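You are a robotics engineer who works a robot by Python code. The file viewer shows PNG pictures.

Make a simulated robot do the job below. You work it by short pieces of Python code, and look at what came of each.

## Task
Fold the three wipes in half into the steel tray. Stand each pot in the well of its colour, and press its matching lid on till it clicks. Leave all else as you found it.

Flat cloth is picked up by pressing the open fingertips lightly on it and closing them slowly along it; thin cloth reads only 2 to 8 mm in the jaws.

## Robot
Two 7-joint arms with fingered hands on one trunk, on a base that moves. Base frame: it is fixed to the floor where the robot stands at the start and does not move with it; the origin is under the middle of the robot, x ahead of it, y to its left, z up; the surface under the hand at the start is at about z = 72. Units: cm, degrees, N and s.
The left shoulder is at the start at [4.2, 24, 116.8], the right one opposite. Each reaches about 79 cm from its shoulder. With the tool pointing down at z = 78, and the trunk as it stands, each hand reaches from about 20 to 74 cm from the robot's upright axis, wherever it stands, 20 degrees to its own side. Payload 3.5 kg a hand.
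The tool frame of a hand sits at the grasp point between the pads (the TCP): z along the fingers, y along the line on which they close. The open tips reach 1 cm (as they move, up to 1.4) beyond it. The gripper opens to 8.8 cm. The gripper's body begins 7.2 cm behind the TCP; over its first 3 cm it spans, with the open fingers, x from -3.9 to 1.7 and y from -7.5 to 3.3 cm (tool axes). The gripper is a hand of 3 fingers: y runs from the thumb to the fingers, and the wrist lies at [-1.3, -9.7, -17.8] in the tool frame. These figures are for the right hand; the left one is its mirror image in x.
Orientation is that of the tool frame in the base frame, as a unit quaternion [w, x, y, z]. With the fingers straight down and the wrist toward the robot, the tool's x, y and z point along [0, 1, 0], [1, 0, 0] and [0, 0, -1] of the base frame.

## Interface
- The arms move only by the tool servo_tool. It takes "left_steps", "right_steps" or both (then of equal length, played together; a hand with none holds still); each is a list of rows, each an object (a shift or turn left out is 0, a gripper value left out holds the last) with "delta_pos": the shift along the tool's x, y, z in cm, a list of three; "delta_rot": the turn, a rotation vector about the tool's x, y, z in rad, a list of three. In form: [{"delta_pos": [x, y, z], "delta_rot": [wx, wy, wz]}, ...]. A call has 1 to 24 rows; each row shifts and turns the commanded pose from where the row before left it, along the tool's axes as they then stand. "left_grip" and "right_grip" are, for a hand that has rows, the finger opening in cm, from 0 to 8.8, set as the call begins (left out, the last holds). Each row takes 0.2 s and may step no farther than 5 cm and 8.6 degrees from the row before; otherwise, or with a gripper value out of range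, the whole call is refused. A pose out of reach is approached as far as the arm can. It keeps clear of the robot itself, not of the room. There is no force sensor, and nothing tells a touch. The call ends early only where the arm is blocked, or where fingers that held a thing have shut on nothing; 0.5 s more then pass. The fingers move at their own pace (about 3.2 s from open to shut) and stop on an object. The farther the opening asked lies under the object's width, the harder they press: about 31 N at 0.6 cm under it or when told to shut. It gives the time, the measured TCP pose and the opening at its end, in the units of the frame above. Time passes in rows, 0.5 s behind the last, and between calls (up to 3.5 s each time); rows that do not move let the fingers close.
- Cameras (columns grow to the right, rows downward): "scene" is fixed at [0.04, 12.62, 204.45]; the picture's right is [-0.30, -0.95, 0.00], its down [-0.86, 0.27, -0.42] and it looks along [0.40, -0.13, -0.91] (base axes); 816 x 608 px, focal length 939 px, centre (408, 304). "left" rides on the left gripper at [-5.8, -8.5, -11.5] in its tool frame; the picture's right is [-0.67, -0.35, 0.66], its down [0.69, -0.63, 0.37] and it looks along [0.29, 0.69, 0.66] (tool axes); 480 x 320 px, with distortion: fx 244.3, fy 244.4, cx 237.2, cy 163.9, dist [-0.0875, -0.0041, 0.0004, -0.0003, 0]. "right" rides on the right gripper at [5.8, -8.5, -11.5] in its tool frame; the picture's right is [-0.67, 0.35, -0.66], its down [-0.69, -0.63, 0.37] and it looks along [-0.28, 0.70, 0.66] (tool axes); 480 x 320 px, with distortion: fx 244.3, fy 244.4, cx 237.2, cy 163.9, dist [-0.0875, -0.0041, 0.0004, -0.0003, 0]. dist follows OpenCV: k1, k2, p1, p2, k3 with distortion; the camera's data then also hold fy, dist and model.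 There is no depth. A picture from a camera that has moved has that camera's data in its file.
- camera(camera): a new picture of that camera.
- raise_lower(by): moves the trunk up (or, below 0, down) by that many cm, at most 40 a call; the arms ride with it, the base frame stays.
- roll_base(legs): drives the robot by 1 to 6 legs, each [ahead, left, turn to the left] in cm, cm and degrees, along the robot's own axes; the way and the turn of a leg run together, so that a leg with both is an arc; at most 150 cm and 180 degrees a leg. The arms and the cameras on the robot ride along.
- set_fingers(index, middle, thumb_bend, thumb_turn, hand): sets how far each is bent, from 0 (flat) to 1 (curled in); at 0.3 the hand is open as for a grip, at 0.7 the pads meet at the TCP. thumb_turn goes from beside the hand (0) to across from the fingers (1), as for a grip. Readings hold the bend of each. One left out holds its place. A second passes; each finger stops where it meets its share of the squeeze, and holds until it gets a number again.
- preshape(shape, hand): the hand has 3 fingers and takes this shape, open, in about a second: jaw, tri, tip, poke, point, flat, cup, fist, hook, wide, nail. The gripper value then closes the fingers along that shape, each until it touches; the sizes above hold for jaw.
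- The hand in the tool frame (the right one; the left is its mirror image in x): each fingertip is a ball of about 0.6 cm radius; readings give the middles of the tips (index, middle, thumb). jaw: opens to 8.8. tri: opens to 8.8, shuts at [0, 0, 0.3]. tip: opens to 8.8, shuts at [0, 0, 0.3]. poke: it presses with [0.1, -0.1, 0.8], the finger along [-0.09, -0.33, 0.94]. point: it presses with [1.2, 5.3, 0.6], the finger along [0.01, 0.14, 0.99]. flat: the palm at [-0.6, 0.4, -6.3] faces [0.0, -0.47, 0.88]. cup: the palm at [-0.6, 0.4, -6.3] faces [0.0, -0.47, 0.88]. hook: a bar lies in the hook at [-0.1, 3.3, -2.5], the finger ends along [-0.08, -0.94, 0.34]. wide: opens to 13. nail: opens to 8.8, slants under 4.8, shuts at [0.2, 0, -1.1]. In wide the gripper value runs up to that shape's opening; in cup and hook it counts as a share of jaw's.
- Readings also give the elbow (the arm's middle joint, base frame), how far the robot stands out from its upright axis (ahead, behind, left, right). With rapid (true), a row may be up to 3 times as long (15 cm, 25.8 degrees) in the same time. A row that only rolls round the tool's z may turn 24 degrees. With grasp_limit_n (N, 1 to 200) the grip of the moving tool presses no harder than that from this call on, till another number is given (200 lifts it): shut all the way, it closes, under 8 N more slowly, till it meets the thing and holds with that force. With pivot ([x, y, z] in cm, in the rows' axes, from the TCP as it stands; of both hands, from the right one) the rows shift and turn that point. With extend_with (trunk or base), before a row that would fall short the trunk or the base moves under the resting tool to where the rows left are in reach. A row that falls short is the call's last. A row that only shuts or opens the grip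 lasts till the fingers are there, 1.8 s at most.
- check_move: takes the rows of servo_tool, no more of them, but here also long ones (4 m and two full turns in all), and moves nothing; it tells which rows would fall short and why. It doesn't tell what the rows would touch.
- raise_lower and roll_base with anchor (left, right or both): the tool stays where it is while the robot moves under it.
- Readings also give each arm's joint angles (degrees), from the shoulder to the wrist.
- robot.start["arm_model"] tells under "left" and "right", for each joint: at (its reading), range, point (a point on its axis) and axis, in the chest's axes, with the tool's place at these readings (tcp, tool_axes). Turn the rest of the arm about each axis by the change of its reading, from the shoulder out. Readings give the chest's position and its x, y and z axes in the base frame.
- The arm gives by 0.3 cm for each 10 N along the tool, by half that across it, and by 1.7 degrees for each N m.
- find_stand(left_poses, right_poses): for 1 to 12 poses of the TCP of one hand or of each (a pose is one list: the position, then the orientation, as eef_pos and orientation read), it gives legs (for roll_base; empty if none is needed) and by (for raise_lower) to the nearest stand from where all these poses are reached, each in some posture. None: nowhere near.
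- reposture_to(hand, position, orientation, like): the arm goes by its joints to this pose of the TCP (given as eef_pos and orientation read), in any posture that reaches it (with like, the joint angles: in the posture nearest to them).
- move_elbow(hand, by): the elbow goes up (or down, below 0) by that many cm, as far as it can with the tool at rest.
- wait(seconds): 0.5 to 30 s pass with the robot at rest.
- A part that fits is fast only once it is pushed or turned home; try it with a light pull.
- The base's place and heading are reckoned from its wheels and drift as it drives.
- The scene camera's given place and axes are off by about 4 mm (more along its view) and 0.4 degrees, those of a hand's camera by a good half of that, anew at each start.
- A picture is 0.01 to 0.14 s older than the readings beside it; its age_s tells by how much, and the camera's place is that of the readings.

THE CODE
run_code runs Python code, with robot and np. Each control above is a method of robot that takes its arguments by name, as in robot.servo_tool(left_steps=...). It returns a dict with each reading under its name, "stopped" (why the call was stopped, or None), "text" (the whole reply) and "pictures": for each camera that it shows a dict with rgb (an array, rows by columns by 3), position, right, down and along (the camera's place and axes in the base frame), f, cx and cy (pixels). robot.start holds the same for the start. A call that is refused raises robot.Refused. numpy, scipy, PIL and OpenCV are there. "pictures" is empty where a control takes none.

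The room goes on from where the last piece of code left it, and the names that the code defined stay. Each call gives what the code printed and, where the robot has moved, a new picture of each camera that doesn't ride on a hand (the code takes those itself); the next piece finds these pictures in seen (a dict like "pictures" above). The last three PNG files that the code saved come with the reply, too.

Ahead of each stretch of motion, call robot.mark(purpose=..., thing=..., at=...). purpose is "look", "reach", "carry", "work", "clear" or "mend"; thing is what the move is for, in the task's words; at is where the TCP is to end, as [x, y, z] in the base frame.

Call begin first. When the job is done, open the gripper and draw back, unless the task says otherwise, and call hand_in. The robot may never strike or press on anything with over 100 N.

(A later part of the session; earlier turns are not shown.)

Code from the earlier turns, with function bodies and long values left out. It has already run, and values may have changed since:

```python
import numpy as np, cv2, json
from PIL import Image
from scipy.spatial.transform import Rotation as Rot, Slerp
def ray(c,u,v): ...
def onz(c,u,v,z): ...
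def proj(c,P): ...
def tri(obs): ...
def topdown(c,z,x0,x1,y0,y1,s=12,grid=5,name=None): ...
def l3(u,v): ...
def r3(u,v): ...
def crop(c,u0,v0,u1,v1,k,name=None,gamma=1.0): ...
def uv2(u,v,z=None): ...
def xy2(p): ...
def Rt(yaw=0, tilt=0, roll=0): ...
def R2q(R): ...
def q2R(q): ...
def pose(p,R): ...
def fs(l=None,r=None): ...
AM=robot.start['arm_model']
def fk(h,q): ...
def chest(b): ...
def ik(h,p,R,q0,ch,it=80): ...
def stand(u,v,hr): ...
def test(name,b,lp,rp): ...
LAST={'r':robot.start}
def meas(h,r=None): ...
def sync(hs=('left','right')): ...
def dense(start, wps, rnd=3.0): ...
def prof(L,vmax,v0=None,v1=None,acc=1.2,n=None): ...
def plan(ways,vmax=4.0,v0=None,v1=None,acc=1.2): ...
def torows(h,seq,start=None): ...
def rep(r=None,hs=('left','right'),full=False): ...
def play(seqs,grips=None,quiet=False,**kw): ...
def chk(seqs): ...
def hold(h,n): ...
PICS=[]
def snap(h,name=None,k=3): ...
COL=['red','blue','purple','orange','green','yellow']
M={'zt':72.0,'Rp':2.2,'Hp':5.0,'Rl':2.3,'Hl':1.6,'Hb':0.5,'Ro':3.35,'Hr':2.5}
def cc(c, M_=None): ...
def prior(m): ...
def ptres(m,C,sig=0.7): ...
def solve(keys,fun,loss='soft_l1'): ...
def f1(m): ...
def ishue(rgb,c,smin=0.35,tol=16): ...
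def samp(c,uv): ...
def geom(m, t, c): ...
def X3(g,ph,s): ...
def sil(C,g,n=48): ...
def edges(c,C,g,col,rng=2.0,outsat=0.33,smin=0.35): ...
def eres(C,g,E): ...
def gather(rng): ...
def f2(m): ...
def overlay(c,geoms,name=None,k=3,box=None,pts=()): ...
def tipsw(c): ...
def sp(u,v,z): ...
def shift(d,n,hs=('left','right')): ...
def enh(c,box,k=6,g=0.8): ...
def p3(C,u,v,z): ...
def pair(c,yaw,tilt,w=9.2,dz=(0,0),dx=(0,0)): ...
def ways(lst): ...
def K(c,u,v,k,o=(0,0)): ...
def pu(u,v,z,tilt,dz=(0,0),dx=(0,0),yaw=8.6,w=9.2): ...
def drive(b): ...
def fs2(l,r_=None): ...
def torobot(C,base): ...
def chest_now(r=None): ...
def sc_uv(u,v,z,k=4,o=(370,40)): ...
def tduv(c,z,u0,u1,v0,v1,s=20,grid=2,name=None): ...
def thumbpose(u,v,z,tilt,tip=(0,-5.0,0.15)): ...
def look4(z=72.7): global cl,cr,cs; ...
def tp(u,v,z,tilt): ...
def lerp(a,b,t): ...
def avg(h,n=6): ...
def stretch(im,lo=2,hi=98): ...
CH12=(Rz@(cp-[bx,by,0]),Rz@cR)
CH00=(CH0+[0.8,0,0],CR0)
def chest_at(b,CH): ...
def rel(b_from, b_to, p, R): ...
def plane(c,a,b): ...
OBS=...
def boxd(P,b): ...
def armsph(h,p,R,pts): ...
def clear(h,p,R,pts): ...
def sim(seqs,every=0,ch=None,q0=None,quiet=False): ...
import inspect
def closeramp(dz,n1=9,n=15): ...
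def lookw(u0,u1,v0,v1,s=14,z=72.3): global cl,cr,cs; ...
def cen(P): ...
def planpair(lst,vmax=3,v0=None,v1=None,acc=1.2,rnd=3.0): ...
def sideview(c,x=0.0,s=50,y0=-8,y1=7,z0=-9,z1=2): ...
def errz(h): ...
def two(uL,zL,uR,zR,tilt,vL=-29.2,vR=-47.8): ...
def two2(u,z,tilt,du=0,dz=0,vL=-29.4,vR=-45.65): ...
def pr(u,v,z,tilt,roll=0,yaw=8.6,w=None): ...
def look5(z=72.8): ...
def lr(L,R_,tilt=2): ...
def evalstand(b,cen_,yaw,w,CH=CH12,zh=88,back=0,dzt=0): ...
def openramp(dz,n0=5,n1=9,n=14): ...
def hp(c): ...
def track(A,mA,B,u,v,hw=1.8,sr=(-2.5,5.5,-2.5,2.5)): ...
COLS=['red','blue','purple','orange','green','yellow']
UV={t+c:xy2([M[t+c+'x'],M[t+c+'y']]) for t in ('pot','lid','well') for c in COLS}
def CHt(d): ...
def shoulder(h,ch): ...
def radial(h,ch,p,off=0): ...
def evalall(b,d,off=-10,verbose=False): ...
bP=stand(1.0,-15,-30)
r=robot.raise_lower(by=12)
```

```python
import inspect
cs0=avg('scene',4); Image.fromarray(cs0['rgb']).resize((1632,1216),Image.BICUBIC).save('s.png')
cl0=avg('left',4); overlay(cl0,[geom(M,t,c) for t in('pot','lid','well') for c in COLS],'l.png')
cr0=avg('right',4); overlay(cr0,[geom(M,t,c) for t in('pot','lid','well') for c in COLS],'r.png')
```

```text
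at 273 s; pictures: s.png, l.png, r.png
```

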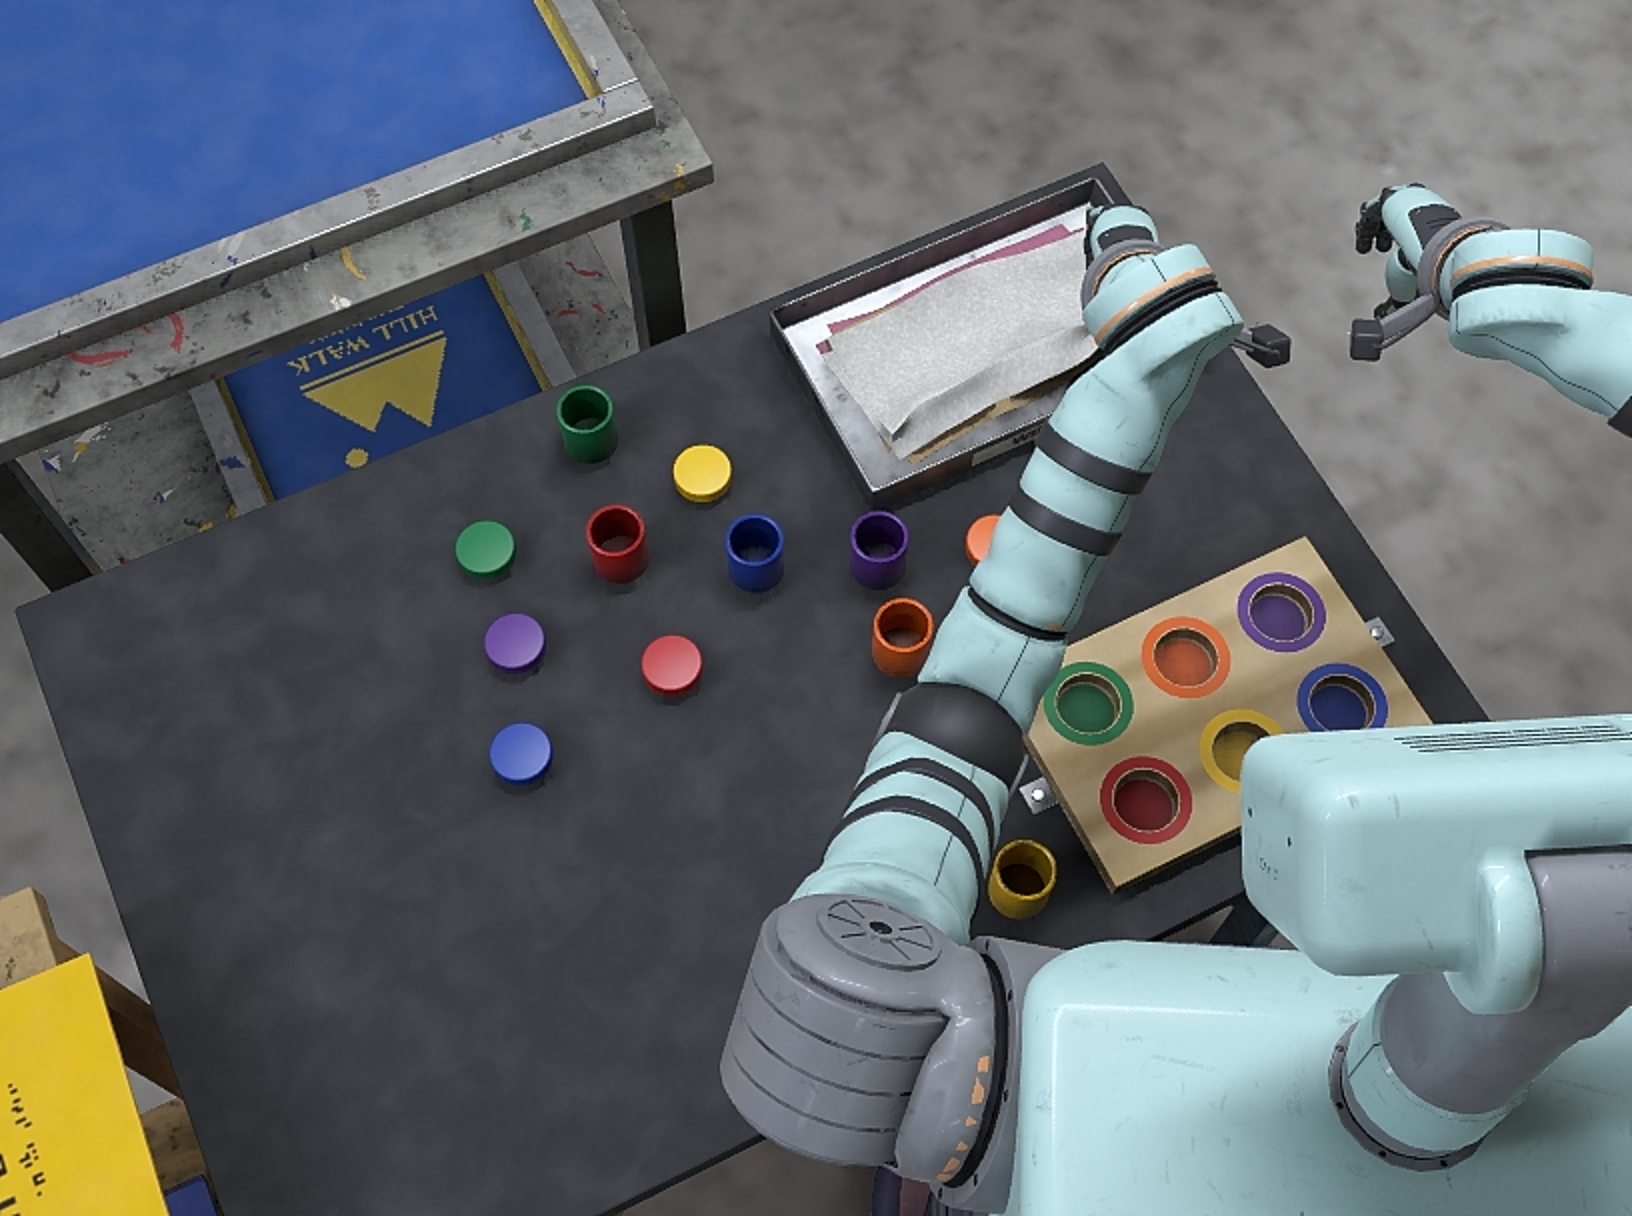

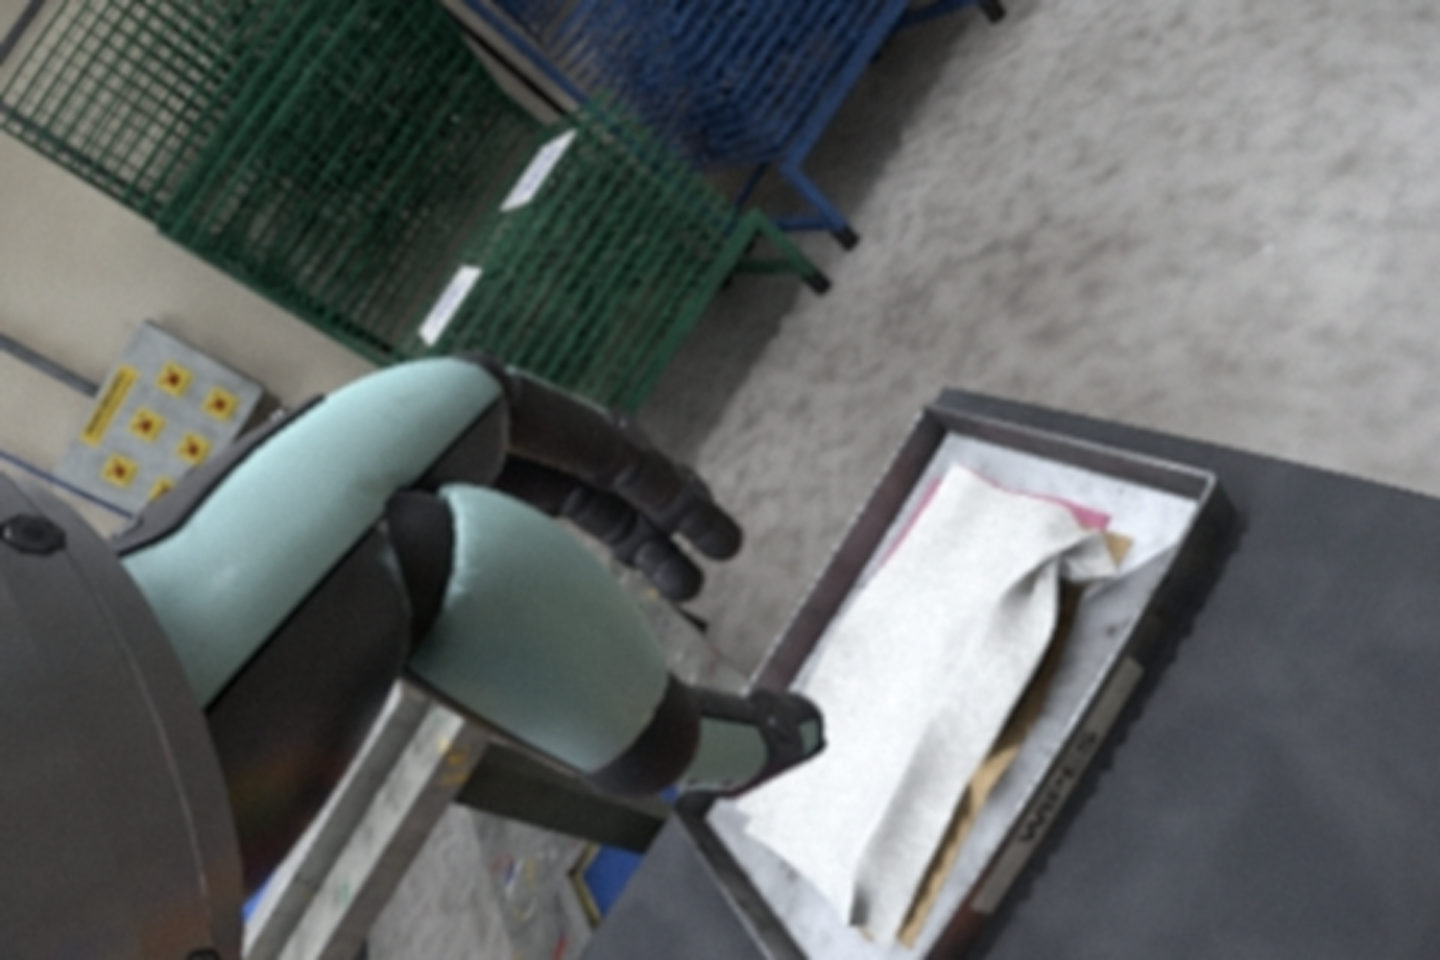

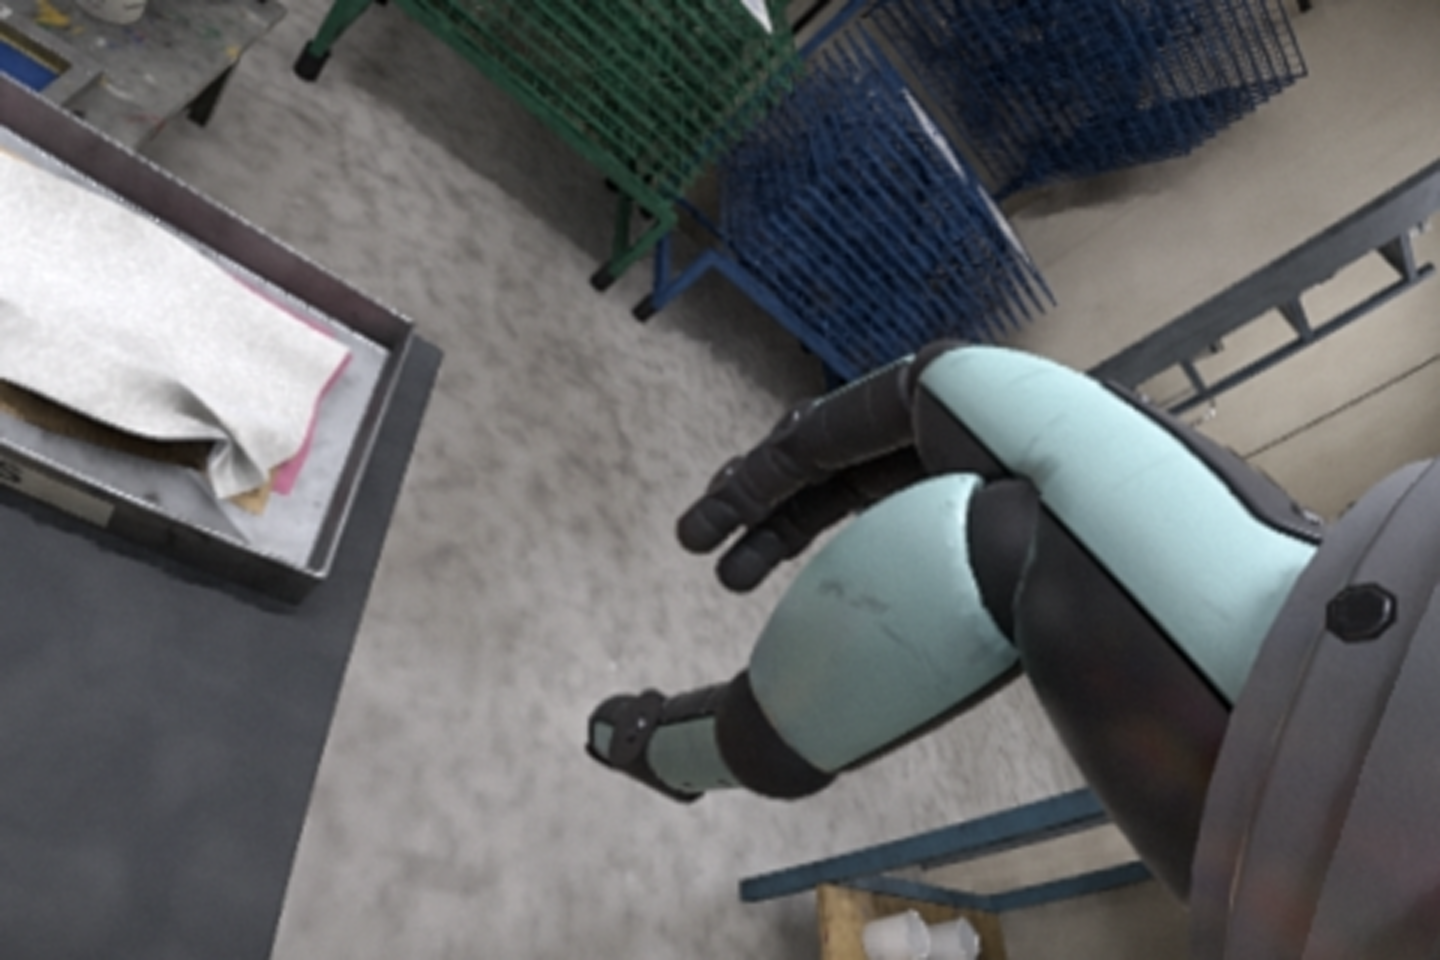

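```python
print(OBS)
print(robot.start['arm_model']['left'])
rep(full=True)
ch=chest_now(); print(shoulder('left',ch),shoulder('right',ch))
```

```text
{'bench': ((-60, 59.5), (41, 90), (0, 83)), 'table': ((23.3, 85), (-57, 40.4), (68, 72.1)), 'rack': ((27.8, 45.4), (-51.9, -24.5), (72, 74.2)), 'tray': ((62.5, 82), (-54.2, -23), (72, 75.9)), 'screen': ((86, 160), (-16, 60), (60, 95))}
{'at': [-5.51, 10.44, -7.08, 143.62, 40.66, -114.78, 49.48], 'range': [[-66.0, 170.0], [-23.0, 147.0], [-147.0, 147.0], [2.0, 144.0], [-164.0, 164.0], [-164.0, 164.0], [-172.0, 172.0]], 'point': [[3.78, 17.25, 0.11], [3.59, 23.99, 0.12], [2.74, 25.61, -8.73], [3.63, 29.14, -29.69], [11.82, 27.41, -25.02], [24.7, 23.51, -10.98], [28.5, 23.51, -14.96]], 'axis': [[0.0006, -0.9552, -0.2959], [0.9955, 0.0284, -0.0899], [0.0935, -0.1802, 0.9792], [-0.1111, -0.9792, -0.1696], [-0.6621, 0.2002, -0.7221], [-0.8223, -0.5612, -0.0942], [-0.6912, 0.0003, 0.7226]], 'slides': [False, False, False, False, False, False, False], 'tcp': [36.4, 22.25, -27.51], 'tool_axes': [[0.0017, 1.0, 0.0012], [0.9931, -0.0018, 0.1171], [0.1171, 0.001, -0.9931]]}
L pos [ 63.93 -29.6   97.53] err [0. 0. 0.] rot [0. 0. 0.] gap 3.62 elb [35.9, -7.8, 96.99] q [51.4, -2.3, -7.6, 89.7, 19.9, -109.3, 61.7] tips [[-0.5, 2.33, 0.35], [0.92, 2.35, 0.29], [0.09, -2.52, 0.22]] bend [0.53, 0.54, 0.54, 1.0]
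R pos [ 59.72 -47.57  97.52] err [0. 0. 0.] rot [0. 0. 0.] gap 3.8 elb [21.9, -60.2, 112.6] q [75.6, 42.6, -61.3, 86.8, 61.8, -74.7, 77.8] tips [[0.52, 2.45, 0.34], [-0.88, 2.5, 0.3], [0.0, -2.66, 0.33]] bend [0.52, 0.52, 0.53, 1.0]
  t 273.4 stopped None base [3.04, -15.33, -21.3] chest [4.13, -15.26, 117.2]
[ 16.198577   5.780994 116.90598 ] [  0.017387 -39.400581 117.061227]
at 273 s; pictures: none, as the robot has not moved
```

```python
def fsph(p,R,gap):
    # left hand: finger spheres (centre, radius)
    g=gap/2+0.62; out=[]
    for x,sg in ((-0.5,1),(0.9,1),(0.05,-1)):
        for t in np.linspace(0,1,5):
            out.append((p+R@[x,sg*(g+ (1.0 if sg>0 else 0.6)*t),0.3-3.2*t],0.65+0.3*t))
    return out
CYL={('pot',c):[M['pot'+c+'x'],M['pot'+c+'y'],2.15,76.85] for c in COLS}
CYL.update({('lid',c):[M['lid'+c+'x'],M['lid'+c+'y'],2.23,73.9] for c in COLS})
def fclear(p,R,gap,skip,cyl=None):
    S=fsph(np.array(p,float),R,gap); P=np.array([s[0] for s in S]); rr=np.array([s[1] for s in S]); best=(9,'')
    for k,(x,y,r,zt) in (cyl or CYL).items():
        if k in skip: continue
        d=np.hypot(np.maximum(np.hypot(P[:,0]-x,P[:,1]-y)-r,0),np.maximum(P[:,2]-zt,0))-rr
        if d.min()<best[0]: best=(round(float(d.min()),1),'%s%s'%k)
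    Q=np.array([xy2(q) for q in P])
    for k in('tray','rack'):
        d=boxd(Q,OBS[k])-rr
        if d.min()<best[0]: best=(round(float(d.min()),1),k)
    return best
q0=LAST['r']['left_joint angles']
def table(t,c,z,gap,offs=(-45,-30,-15,0,15,30,45),cyl=None):
    p=np.array([M[t+c+'x'],M[t+c+'y'],z]); ra=radial('left',ch,p); print(t,c,'radial %.0f'%ra,'dist %.0f'%np.linalg.norm((p-shoulder('left',ch))[:2]))
    for o in offs:
        R=Rt(ra+o); q,e,pts=ik('left',p,R,q0,ch,200)
        print('   yaw %4.0f'%(ra+o),'e %.1f'%e,q.round(0).astype(int).tolist(),fclear(p,R,gap,[(t,c)],cyl),'elb',pts[3].round(0))
for c in ['purple','orange','blue','red','green','yellow']: table('pot',c,75.85,6.0)
for c in ['purple','blue','red']: table('well',c,76.0,6.0)
```

```text
pot purple radial -22 dist 49
   yaw  -67 e 0.0 [27, 26, -8, 82, 73, -80, -15] (1.3, 'tray') elb [34. 11. 92.]
   yaw  -52 e 0.0 [24, 24, -8, 87, 59, -76, 3] (0.5, 'tray') elb [32. 11. 91.]
   yaw  -37 e 0.0 [22, 21, -9, 91, 46, -77, 21] (-0.0, 'tray') elb [31. 10. 90.]
   yaw  -22 e 0.0 [21, 17, -9, 93, 33, -80, 39] (-0.2, 'tray') elb [29.  9. 90.]
   yaw   -7 e 0.0 [21, 12, -8, 93, 22, -86, 55] (-0.2, 'tray') elb [29.  6. 89.]
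   yaw    8 e 0.0 [23, 7, -7, 91, 12, -93, 70] (0.4, 'tray') elb [28.  4. 89.]
   yaw   23 e 0.0 [25, 1, -4, 87, 4, -100, 85] (1.3, 'tray') elb [28.  0. 89.]
pot orange radial -25 dist 41
   yaw  -70 e 0.0 [15, 26, -9, 99, 71, -84, -9] (3.1, 'potpurple') elb [28. 14. 90.]
   yaw  -55 e 0.0 [12, 24, -10, 104, 58, -80, 6] (2.0, 'potpurple') elb [26. 14. 89.]
   yaw  -40 e 0.0 [10, 21, -11, 107, 44, -81, 24] (1.1, 'potpurple') elb [25. 13. 89.]
   yaw  -25 e 0.0 [9, 17, -12, 109, 32, -85, 40] (0.5, 'potpurple') elb [24. 11. 88.]
   yaw  -10 e 0.0 [9, 11, -12, 109, 21, -90, 56] (0.5, 'potpurple') elb [22.  9. 87.]
   yaw    5 e 0.0 [10, 5, -12, 107, 11, -97, 70] (0.5, 'potpurple') elb [22.  6. 87.]
   yaw   20 e 0.0 [12, -1, -10, 104, 3, -104, 83] (0.9, 'potpurple') elb [21.  2. 87.]
pot blue radial -11 dist 49
   yaw  -56 e 0.0 [22, 30, 1, 81, 73, -79, -15] (4.1, 'potpurple') elb [32. 15. 93.]
   yaw  -41 e 0.0 [19, 29, 1, 87, 60, -75, 3] (4.0, 'lidyellow') elb [31. 15. 92.]
   yaw  -26 e 0.0 [18, 25, 0, 91, 46, -76, 22] (3.3, 'lidyellow') elb [30. 14. 91.]
   yaw  -11 e 0.0 [18, 21, 0, 93, 34, -80, 40] (2.9, 'lidyellow') elb [29. 12. 90.]
   yaw    4 e 0.0 [19, 16, 1, 93, 23, -86, 57] (2.9, 'lidyellow') elb [28.  9. 89.]
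   yaw   19 e 0.0 [21, 11, 2, 91, 13, -93, 72] (3.0, 'lidyellow') elb [28.  6. 89.]
   yaw   34 e 0.0 [25, 6, 5, 87, 5, -100, 86] (3.2, 'lidyellow') elb [29.  3. 89.]
pot red radial 1 dist 52
   yaw  -44 e 0.0 [22, 35, 11, 71, 75, -76, -19] (3.4, 'lidyellow') elb [33. 17. 94.]
   yaw  -29 e 0.0 [19, 33, 10, 77, 61, -72, 0] (3.7, 'lidyellow') elb [32. 17. 93.]
   yaw  -14 e 0.0 [18, 30, 9, 82, 47, -72, 20] (3.7, 'potgreen') elb [31. 16. 92.]
   yaw    1 e 0.0 [19, 26, 9, 84, 35, -76, 40] (3.8, 'potgreen') elb [30. 14. 91.]
   yaw   16 e 0.0 [20, 22, 10, 85, 24, -83, 57] (3.9, 'potgreen') elb [30. 12. 91.]
   yaw   31 e 0.0 [24, 18, 12, 83, 14, -90, 73] (4.6, 'potgreen') elb [31.  9. 90.]
   yaw   46 e 0.0 [28, 13, 15, 78, 6, -97, 87] (4.2, 'potblue') elb [32.  6. 91.]
pot green radial 0 dist 63
   yaw  -45 e 15.7 [69, 39, 15, 2, 72, -52, -69] (5.7, 'potred') elb [ 47.   8. 111.]
   yaw  -30 e 0.0 [53, 36, 7, 19, 66, -53, -33] (4.8, 'potred') elb [ 44.   9. 104.]
   yaw  -15 e 0.0 [45, 34, 4, 37, 50, -54, 0] (4.3, 'potred') elb [ 42.  10. 100.]
   yaw    0 e 0.0 [44, 32, 4, 42, 35, -56, 26] (4.1, 'potred') elb [41. 10. 99.]
   yaw   15 e 0.0 [45, 29, 4, 43, 21, -61, 49] (4.4, 'potred') elb [41.  8. 99.]
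   yaw   30 e 0.0 [49, 27, 5, 38, 11, -67, 69] (4.0, 'lidyellow') elb [42.  6. 99.]
   yaw   45 e 0.0 [57, 25, 6, 23, 2, -69, 87] (3.7, 'lidyellow') elb [ 44.   3. 103.]
pot yellow radial -49 dist 26
   yaw  -94 e 0.0 [-5, 26, -24, 126, 69, -89, -14] (1.9, 'rack') elb [18. 18. 89.]
   yaw  -79 e 0.0 [-8, 26, -26, 130, 55, -82, -1] (1.9, 'rack') elb [16. 19. 90.]
   yaw  -64 e 0.0 [-11, 26, -29, 132, 40, -79, 15] (2.0, 'rack') elb [14. 19. 90.]
   yaw  -49 e 0.0 [-13, 24, -33, 133, 25, -79, 33] (2.2, 'rack') elb [13. 19. 90.]
   yaw  -34 e 0.0 [-14, 21, -37, 133, 13, -84, 51] (2.7, 'rack') elb [12. 17. 89.]
   yaw  -19 e 0.0 [-14, 16, -40, 132, 3, -92, 68] (3.3, 'rack') elb [10. 15. 89.]
   yaw   -4 e 0.0 [-15, 10, -42, 129, -4, -100, 82] (4.1, 'rack') elb [ 9. 12. 88.]
well purple radial -56 dist 55
   yaw -101 e 0.0 [48, 1, -32, 60, 71, -76, -24] (0.8, 'rack') elb [35. -6. 95.]
   yaw  -86 e 0.0 [44, 2, -34, 67, 58, -72, -5] (0.8, 'rack') elb [34. -5. 94.]
   yaw  -71 e 0.0 [41, 1, -35, 72, 44, -71, 14] (0.8, 'rack') elb [33. -5. 93.]
   yaw  -56 e 0.0 [38, -2, -36, 75, 30, -74, 34] (0.8, 'rack') elb [31. -5. 92.]
   yaw  -41 e 0.0 [37, -6, -35, 75, 19, -79, 52] (0.8, 'rack') elb [29. -6. 92.]
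   yaw  -26 e 0.0 [36, -10, -34, 72, 9, -85, 69] (0.8, 'rack') elb [28. -8. 92.]
   yaw  -11 e 0.0 [37, -16, -31, 66, 1, -91, 85] (0.8, 'rack') elb [ 26. -11.  93.]
well blue radial -65 dist 52
   yaw -110 e 0.0 [42, -1, -39, 71, 69, -80, -20] (0.8, 'rack') elb [33. -6. 93.]
   yaw  -95 e 0.0 [38, 0, -41, 77, 57, -76, -2] (0.8, 'rack') elb [31. -5. 92.]
   yaw  -80 e 0.0 [35, -1, -42, 81, 43, -75, 16] (0.8, 'rack') elb [30. -4. 91.]
   yaw  -65 e 0.0 [32, -3, -44, 84, 30, -78, 34] (0.8, 'rack') elb [28. -5. 90.]
   yaw  -50 e 0.0 [30, -7, -44, 83, 18, -83, 51] (0.8, 'rack') elb [26. -6. 90.]
   yaw  -35 e 0.0 [28, -12, -44, 81, 8, -89, 68] (0.8, 'rack') elb [24. -7. 90.]
   yaw  -20 e 0.0 [28, -18, -42, 76, 0, -95, 83] (0.8, 'rack') elb [22. -9. 91.]
well red radial -57 dist 36
   yaw -102 e 0.0 [15, 17, -33, 110, 69, -92, -10] (0.8, 'rack') elb [26.  9. 88.]
   yaw  -87 e 0.0 [11, 17, -34, 114, 56, -87, 3] (0.8, 'rack') elb [24. 10. 88.]
   yaw  -72 e 0.0 [8, 15, -36, 117, 43, -85, 18] (0.8, 'rack') elb [22. 10. 87.]
   yaw  -57 e 0.0 [6, 13, -39, 118, 29, -86, 34] (0.8, 'rack') elb [20.  9. 87.]
   yaw  -42 e 0.0 [4, 9, -41, 118, 17, -91, 51] (0.8, 'rack') elb [18.  8. 87.]
   yaw  -27 e 0.0 [2, 5, -43, 117, 7, -96, 66] (0.8, 'rack') elb [16.  6. 87.]
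   yaw  -12 e 0.0 [1, -1, -44, 113, -1, -103, 80] (0.8, 'rack') elb [15.  4. 87.]
at 273 s; pictures: none, as the robot has not moved
```

```python
def P2(t,c): return np.array([M[t+c+'x'],M[t+c+'y']])
Rr_=Rt(-32,10); pr_=np.array([27.,-62.,96.])
Rp_=Rt(-62)
sq=plan({'left':[(np.r_[P2('pot','purple')+[0.2,-0.4]*np.array([0,0]),91],Rt(-55),4),(np.r_[P2('pot','purple'),83.5],Rp_)],'right':[(pr_,Rr_)]},vmax=4.0)
print(len(sq['left'])); sim(sq,every=3); chk(sq)
```

```text
13
left max err 0.01 clear (12.8, 'body/potpurple', 12) q end [  29.   15.    8.   94.   69. -105.   -2.] elb [33.  1. 91.]
  0 e0.0 q[50, -1, -7, 91, 22, -109, 60] elb[35.0, -13.0, 97.0] (14.3, 'upper/potyellow')
  3 e0.0 q[43, 5, -2, 100, 39, -111, 44] elb[35.0, -8.0, 94.0] (13.5, 'upper/potyellow')
  6 e0.0 q[36, 12, 5, 104, 61, -115, 27] elb[35.0, -2.0, 93.0] (14.8, 'upper/table')
  9 e0.0 q[31, 16, 9, 99, 71, -112, 8] elb[34.0, 1.0, 92.0] (13.8, 'upper/table')
  12 e0.0 q[29, 15, 8, 94, 69, -105, -2] elb[33.0, 1.0, 91.0] (12.8, 'body/potpurple')
right max err 0.01 clear (28.8, 'body/rack', 1) q end [ 35. 108. -50. 144.  45. -63. 112.] elb [-17. -66. 125.]
  0 e0.0 q[75, 44, -61, 89, 62, -75, 79] elb[12.0, -63.0, 112.0] (28.9, 'body/rack')
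  3 e0.0 q[67, 58, -60, 110, 61, -82, 91] elb[5.0, -67.0, 113.0] (28.8, 'body/rack')
  6 e0.0 q[57, 77, -57, 128, 60, -82, 101] elb[-5.0, -69.0, 115.0] (28.8, 'body/rack')
  9 e0.0 q[45, 98, -55, 141, 52, -71, 108] elb[-14.0, -68.0, 121.0] (30.5, 'body/table')
  12 e0.0 q[35, 108, -50, 144, 45, -63, 112] elb[-17.0, -66.0, 125.0] (31.5, 'body/table')
check: every row is in reach
left fingertips at the last pose, as now bent (base frame): [[61.9, -14.8, 83.2], [63.1, -14.1, 83.2], [60.0, -10.2, 83.3]]
right fingertips at the last pose, as now bent (base frame): [[29.4, -62.9, 96.0], [28.7, -64.1, 96.1], [24.9, -60.6, 95.2]]
at 273 s; pictures: scene
```

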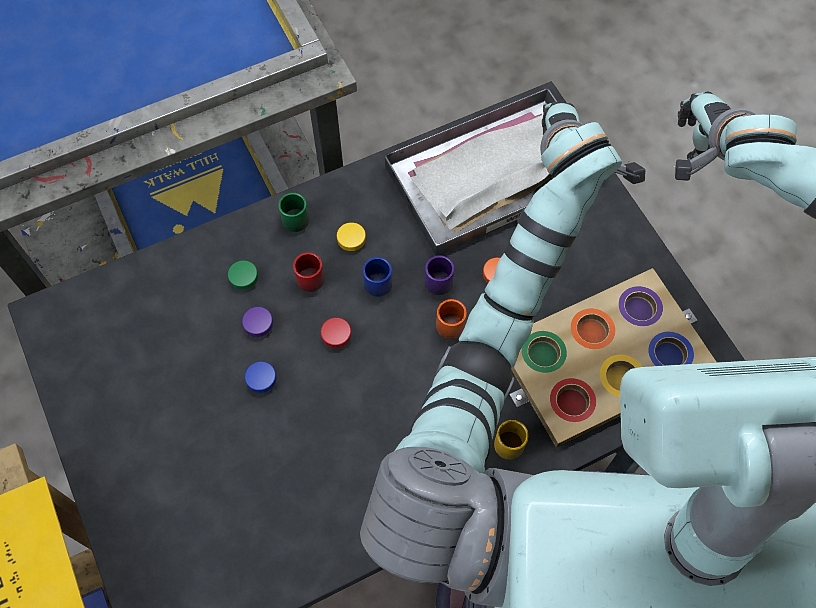

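```python
C=cc(cr0)
for px in [(248,296),(365,270),(275,296),(300,310),(310,303),(380,290)]:
    print(px,[np.round(onz(C,*px,z),0).tolist() if True else 0 for z in (0,30,60,80)])
for pr_,Rr_ in [((38,-64,94),Rt(-32,10)),((40,-62,92),Rt(-30,10)),((36,-66,90),Rt(-35,10))]:
    s_=plan({'right':[(np.array(pr_,float),Rr_)]}); sim(s_)
print(len(PICS),[ (c['id'],c['cam']) for c in PICS if c['cam']=='right'][:60])
```

```text
(248, 296) [[98.0, -151.0, 0.0], [85.0, -120.0, 30.0], [72.0, -89.0, 60.0], [63.0, -68.0, 80.0]]
(365, 270) [[183.0, -365.0, 0.0], [146.0, -274.0, 30.0], [109.0, -183.0, 60.0], [84.0, -122.0, 80.0]]
(275, 296) [[105.0, -177.0, 0.0], [90.0, -138.0, 30.0], [75.0, -100.0, 60.0], [65.0, -75.0, 80.0]]
(300, 310) [[102.0, -205.0, 0.0], [88.0, -159.0, 30.0], [73.0, -113.0, 60.0], [64.0, -82.0, 80.0]]
(310, 303) [[110.0, -220.0, 0.0], [94.0, -170.0, 30.0], [77.0, -119.0, 60.0], [66.0, -86.0, 80.0]]
(380, 290) [[167.0, -405.0, 0.0], [135.0, -303.0, 30.0], [102.0, -201.0, 60.0], [80.0, -133.0, 80.0]]
right max err 0.01 clear (28.2, 'body/rack', 4) q end [ 50.  84. -56. 123.  54. -71. 100.] elb [ -9. -69. 117.]
right max err 0.01 clear (25.9, 'cam/rack', 8) q end [ 51.  78. -58. 120.  51. -73. 100.] elb [ -7. -69. 114.]
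right max err 0.01 clear (25.1, 'cam/rack', 8) q end [ 44.  85. -57. 121.  45. -67. 104.] elb [-11. -69. 115.]
238 [(2, 'right'), (4, 'right'), (7, 'right'), (9, 'right'), (12, 'right'), (15, 'right'), (18, 'right'), (21, 'right'), (24, 'right'), (26, 'right'), (32, 'right'), (35, 'right'), (38, 'right'), (41, 'right'), (44, 'right'), (47, 'right'), (50, 'right'), (53, 'right'), (56, 'right'), (59, 'right'), (61, 'right'), (64, 'right'), (67, 'right'), (70, 'right'), (73, 'right'), (76, 'right'), (79, 'right'), (82, 'right'), (85, 'right'), (88, 'right'), (91, 'right'), (96, 'right'), (99, 'right'), (101, 'right'), (104, 'right'), (107, 'right'), (110, 'right'), (113, 'right'), (117, 'right'), (120, 'right'), (123, 'right'), (126, 'right'), (129, 'right'), (132, 'right'), (135, 'right'), (138, 'right'), (140, 'right'), (142, 'right'), (145, 'right'), (148, 'right'), (152, 'right'), (156, 'right'), (160, 'right'), (163, 'right'), (166, 'right'), (170, 'right'), (174, 'right'), (178, 'right'), (182, 'right'), (186, 'right')]
at 273 s; pictures: none, as the robot has not moved
```

```python
def camat(h,p,R):
    c=cr0 if h=='right' else cl0; p0,R0=c['tool']; C=cc(c); T=R@R0.T; o=dict(C)
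    o.update(position=p+T@(C['position']-p0),right=T@C['right'],down=T@C['down'],along=T@C['along']); return o
for pr_,Rr_ in [((40,-62,88),Rt(20,10)),((40,-62,86),Rt(30,5)),((42,-62,86),Rt(35,0)),((40,-64,86),Rt(40,5))]:
    s_=plan({'right':[(np.array(pr_,float),Rr_)]}); sim(s_)
    C=camat('right',np.array(pr_,float),Rr_); print('  cam',C['position'].round(0),[proj(C,np.r_[P2('well',c),77]).round(0).tolist() for c in COLS],COLS)
```

```text
right max err 0.01 clear (24.2, 'body/table', 9) q end [ 49.  81. -63. 101. 107. -26. -17.] elb [ -8. -69. 115.]
  cam [ 28. -60.  98.] [[-23948.0, 7.0], [15.0, 68.0], [89.0, 59.0], [50.0, 7.0], [26.0, -30.0], [-13.0, 13.0]] ['red', 'blue', 'purple', 'orange', 'green', 'yellow']
right max err 0.01 clear (23.1, 'body/table', 8) q end [ 48.  75. -58.  93. 119. -41. -30.] elb [ -7. -69. 112.]
  cam [ 29. -62.  97.] [[-23948.0, -47.0], [66.0, 46.0], [137.0, 49.0], [108.0, -2.0], [85.0, -43.0], [40.0, -12.0]] ['red', 'blue', 'purple', 'orange', 'green', 'yellow']
right max err 0.01 clear (23.5, 'body/table', 9) q end [ 52.  69. -57.  86. 119. -53. -28.] elb [ -3. -69. 111.]
  cam [ 32. -62.  97.] [[47.0, -58.0], [72.0, 36.0], [147.0, 42.0], [122.0, -10.0], [104.0, -52.0], [53.0, -22.0]] ['red', 'blue', 'purple', 'orange', 'green', 'yellow']
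right max err 0.01 clear (24.4, 'body/table', 9) q end [ 47.  71. -52.  83. 132. -55. -45.] elb [ -6. -69. 111.]
  cam [ 29. -66.  97.] [[74.0, -49.0], [100.0, 38.0], [163.0, 51.0], [143.0, 6.0], [127.0, -30.0], [83.0, -12.0]] ['red', 'blue', 'purple', 'orange', 'green', 'yellow']
at 273 s; pictures: none, as the robot has not moved
```

```python
Rp_=Rt(-62)
sq=plan({'left':[(np.r_[P2('pot','purple')+[0.3,-1.5],90],Rt(-55),5),(np.r_[P2('pot','purple'),82.5],Rp_)],'right':[(np.array([38.,-64,94]),Rt(-25,10))]},vmax=4.0)
print(len(sq['left'])); sim(sq)
robot.mark(purpose='reach',thing='purple pot',at=[61.2,-12.45,75.9])
play(sq,grips={'left':6.0}); rep(full=True)
c1=avg('left',5); overlay(c1,[geom(M,t,c) for t in('pot','lid','well') for c in COLS],'l.png')
```

```text
12
left max err 0.01 clear (11.8, 'body/potpurple', 11) q end [  28.   16.    6.   93.   68. -101.   -3.] elb [33.  2. 91.]
right max err 0.01 clear (28.3, 'body/rack', 4) q end [ 48.  87. -55. 122.  53. -62.  90.] elb [-10. -69. 117.]
L pos [ 61.18 -12.48  82.48] err [-0.02 -0.03 -0.02] rot [-0.2  0.3 -0.1] gap 5.9 elb [34.0, 11.3, 92.7]
R pos [ 38.01 -64.02  93.99] err [ 0.01 -0.02 -0.01] rot [ 0.2 -0.   0.4] gap 3.8 elb [-0.4, -69.5, 117.2]
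  t 276.4 stopped None base [3.04, -15.34, -21.3] chest [4.01, -15.24, 117.25]
L pos [ 61.18 -12.48  82.48] err [-0.02 -0.03 -0.02] rot [-0.2  0.3 -0.1] gap 5.9 elb [34.0, 11.3, 92.7] q [27.6, 25.8, -3.2, 92.9, 73.0, -92.9, 1.3] tips [[-0.52, 3.6, 0.29], [0.92, 3.62, 0.26], [0.02, -3.53, 0.3]] bend [0.43, 0.43, 0.44, 0.99]
R pos [ 38.01 -64.02  93.99] err [ 0.01 -0.02 -0.01] rot [ 0.2 -0.   0.4] gap 3.8 elb [-0.4, -69.5, 117.2] q [47.1, 86.7, -53.7, 121.9, 53.3, -61.2, 88.8] tips [[0.52, 2.45, 0.34], [-0.88, 2.5, 0.3], [0.0, -2.66, 0.33]] bend [0.52, 0.52, 0.53, 1.0]
  t 276.4 stopped None base [3.04, -15.34, -21.3] chest [4.01, -15.24, 117.25]
at 276 s; pictures: scene, l.png
```

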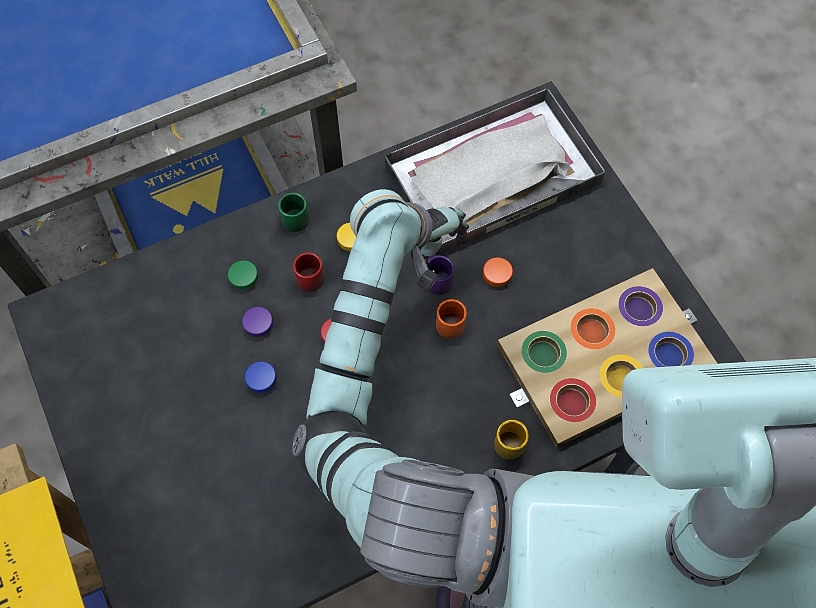

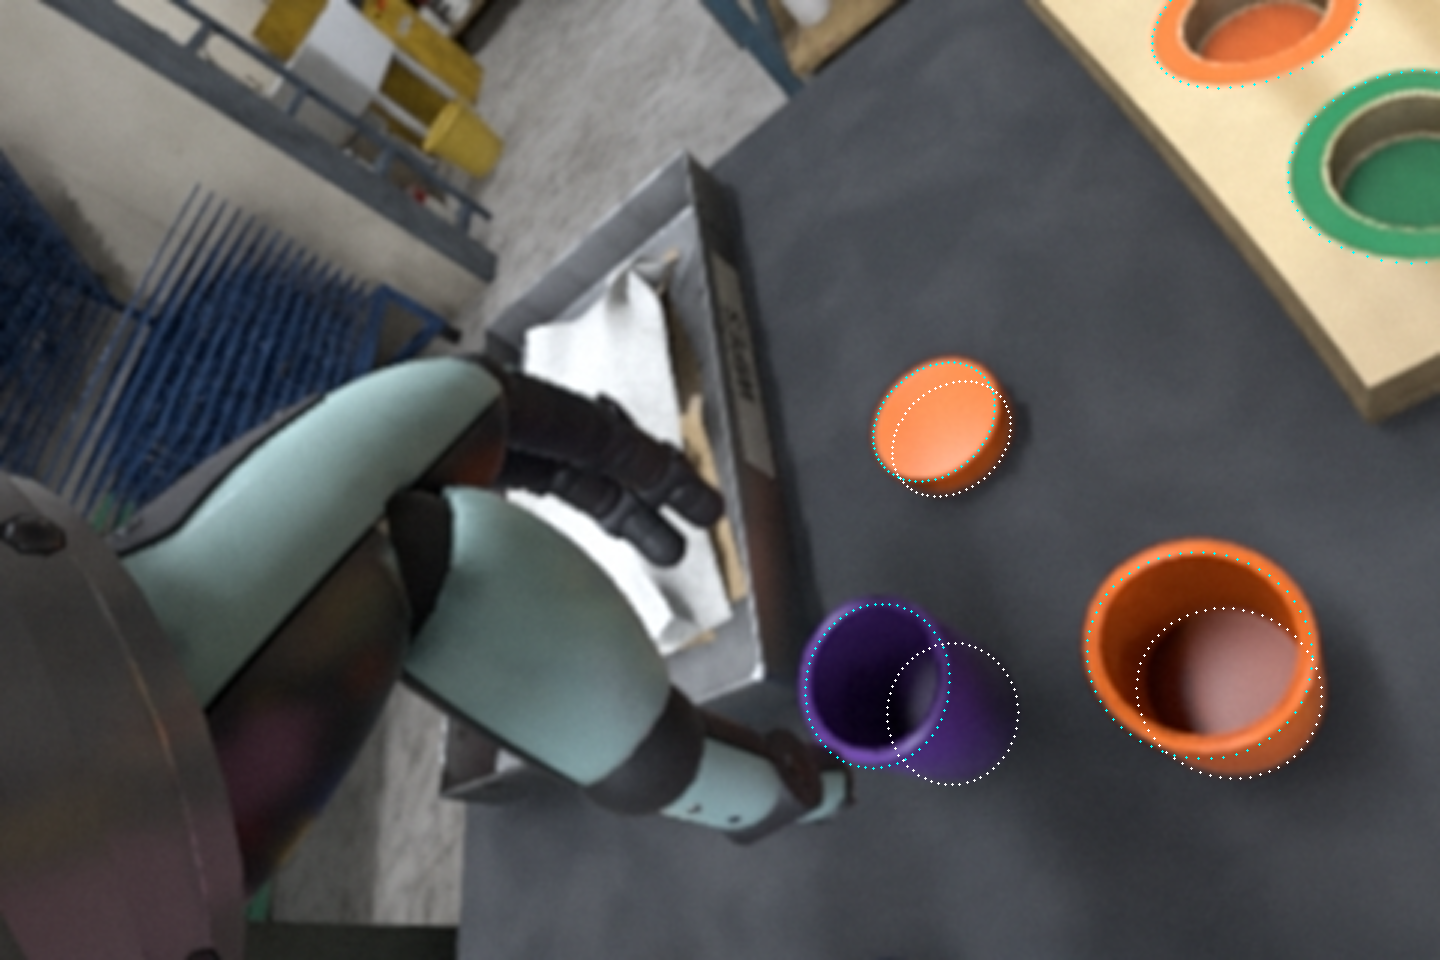

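```python
M.update(Sx=0.,Sy=0.,Sh=0.); c1['st']='S'
M0=dict(M)
objs=[('pot','purple'),('pot','orange'),('lid','orange'),('well','green'),('well','orange')]
for it in range(3):
    Es={o:edges(c1,cc(c1),geom(M,*o),o[1],rng=5 if it==0 else 3,outsat=0.55 if o[0]=='well' else 0.33,smin=0.3) for o in objs}
    def fun(m):
        C=cc(c1,m); return np.concatenate([eres(C,geom(m,*o),E)+m['bleft'] for o,E in Es.items()]+[[m['Sh']/0.3]])
    s,sd=solve(['Sx','Sy','Sh','Hp','Rp'],fun)
    print({k:round(M[k],3) for k in sd},{k:round(v,3) for k,v in sd.items()})
C=cc(c1)
for o,E in Es.items():
    r=eres(C,geom(M,*o),E); print(o,len(E),r.mean().round(2),r.std().round(2),np.round(r[::3],1).tolist())
overlay(c1,[geom(M,*o) for o in objs],'l.png',k=7,box=(255,100,460,275))
crop(c1,255,160,460,275,7,'l2.png',0.8);
```

```text
{'Sx': 0.072, 'Sy': 0.124, 'Sh': -0.006, 'Hp': 5.011, 'Rp': 2.188} {'Sx': np.float64(0.011), 'Sy': np.float64(0.06), 'Sh': np.float64(0.071), 'Hp': np.float64(0.077), 'Rp': np.float64(0.015)}
{'Sx': 0.075, 'Sy': 0.147, 'Sh': -0.045, 'Hp': 5.061, 'Rp': 2.181} {'Sx': np.float64(0.01), 'Sy': np.float64(0.056), 'Sh': np.float64(0.066), 'Hp': np.float64(0.059), 'Rp': np.float64(0.013)}
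{'Sx': 0.075, 'Sy': 0.14, 'Sh': -0.034, 'Hp': 5.056, 'Rp': 2.183} {'Sx': np.float64(0.01), 'Sy': np.float64(0.057), 'Sh': np.float64(0.066), 'Hp': np.float64(0.055), 'Rp': np.float64(0.012)}
('pot', 'purple') 29 0.35 0.56 [0.2, 0.0, 0.1, 0.7, 0.3, -0.1, 0.2, 0.1, -0.2, 0.7]
('pot', 'orange') 61 0.04 0.24 [0.1, 0.1, -0.0, 0.2, -0.0, 0.0, 0.1, -0.4, -0.2, 0.0, 0.0, 0.1, -0.1, 0.0, 0.2, 0.3, -0.3, 0.0, 0.4, -0.1, -0.0]
('lid', 'orange') 43 -0.08 0.36 [-0.6, -0.3, -0.0, 0.1, 0.2, 0.2, 0.2, -0.5, -0.1, -0.1, -0.2, -0.2, -0.2, 0.9, -0.5]
('well', 'green') 25 0.24 0.36 [0.1, -0.3, -0.3, 0.7, 0.8, 0.6, 0.4, 0.1, 0.1]
('well', 'orange') 24 0.02 0.12 [-0.0, -0.2, 0.1, 0.0, 0.2, 0.2, 0.2, -0.1]
at 276 s; pictures: l.png, l2.png
```

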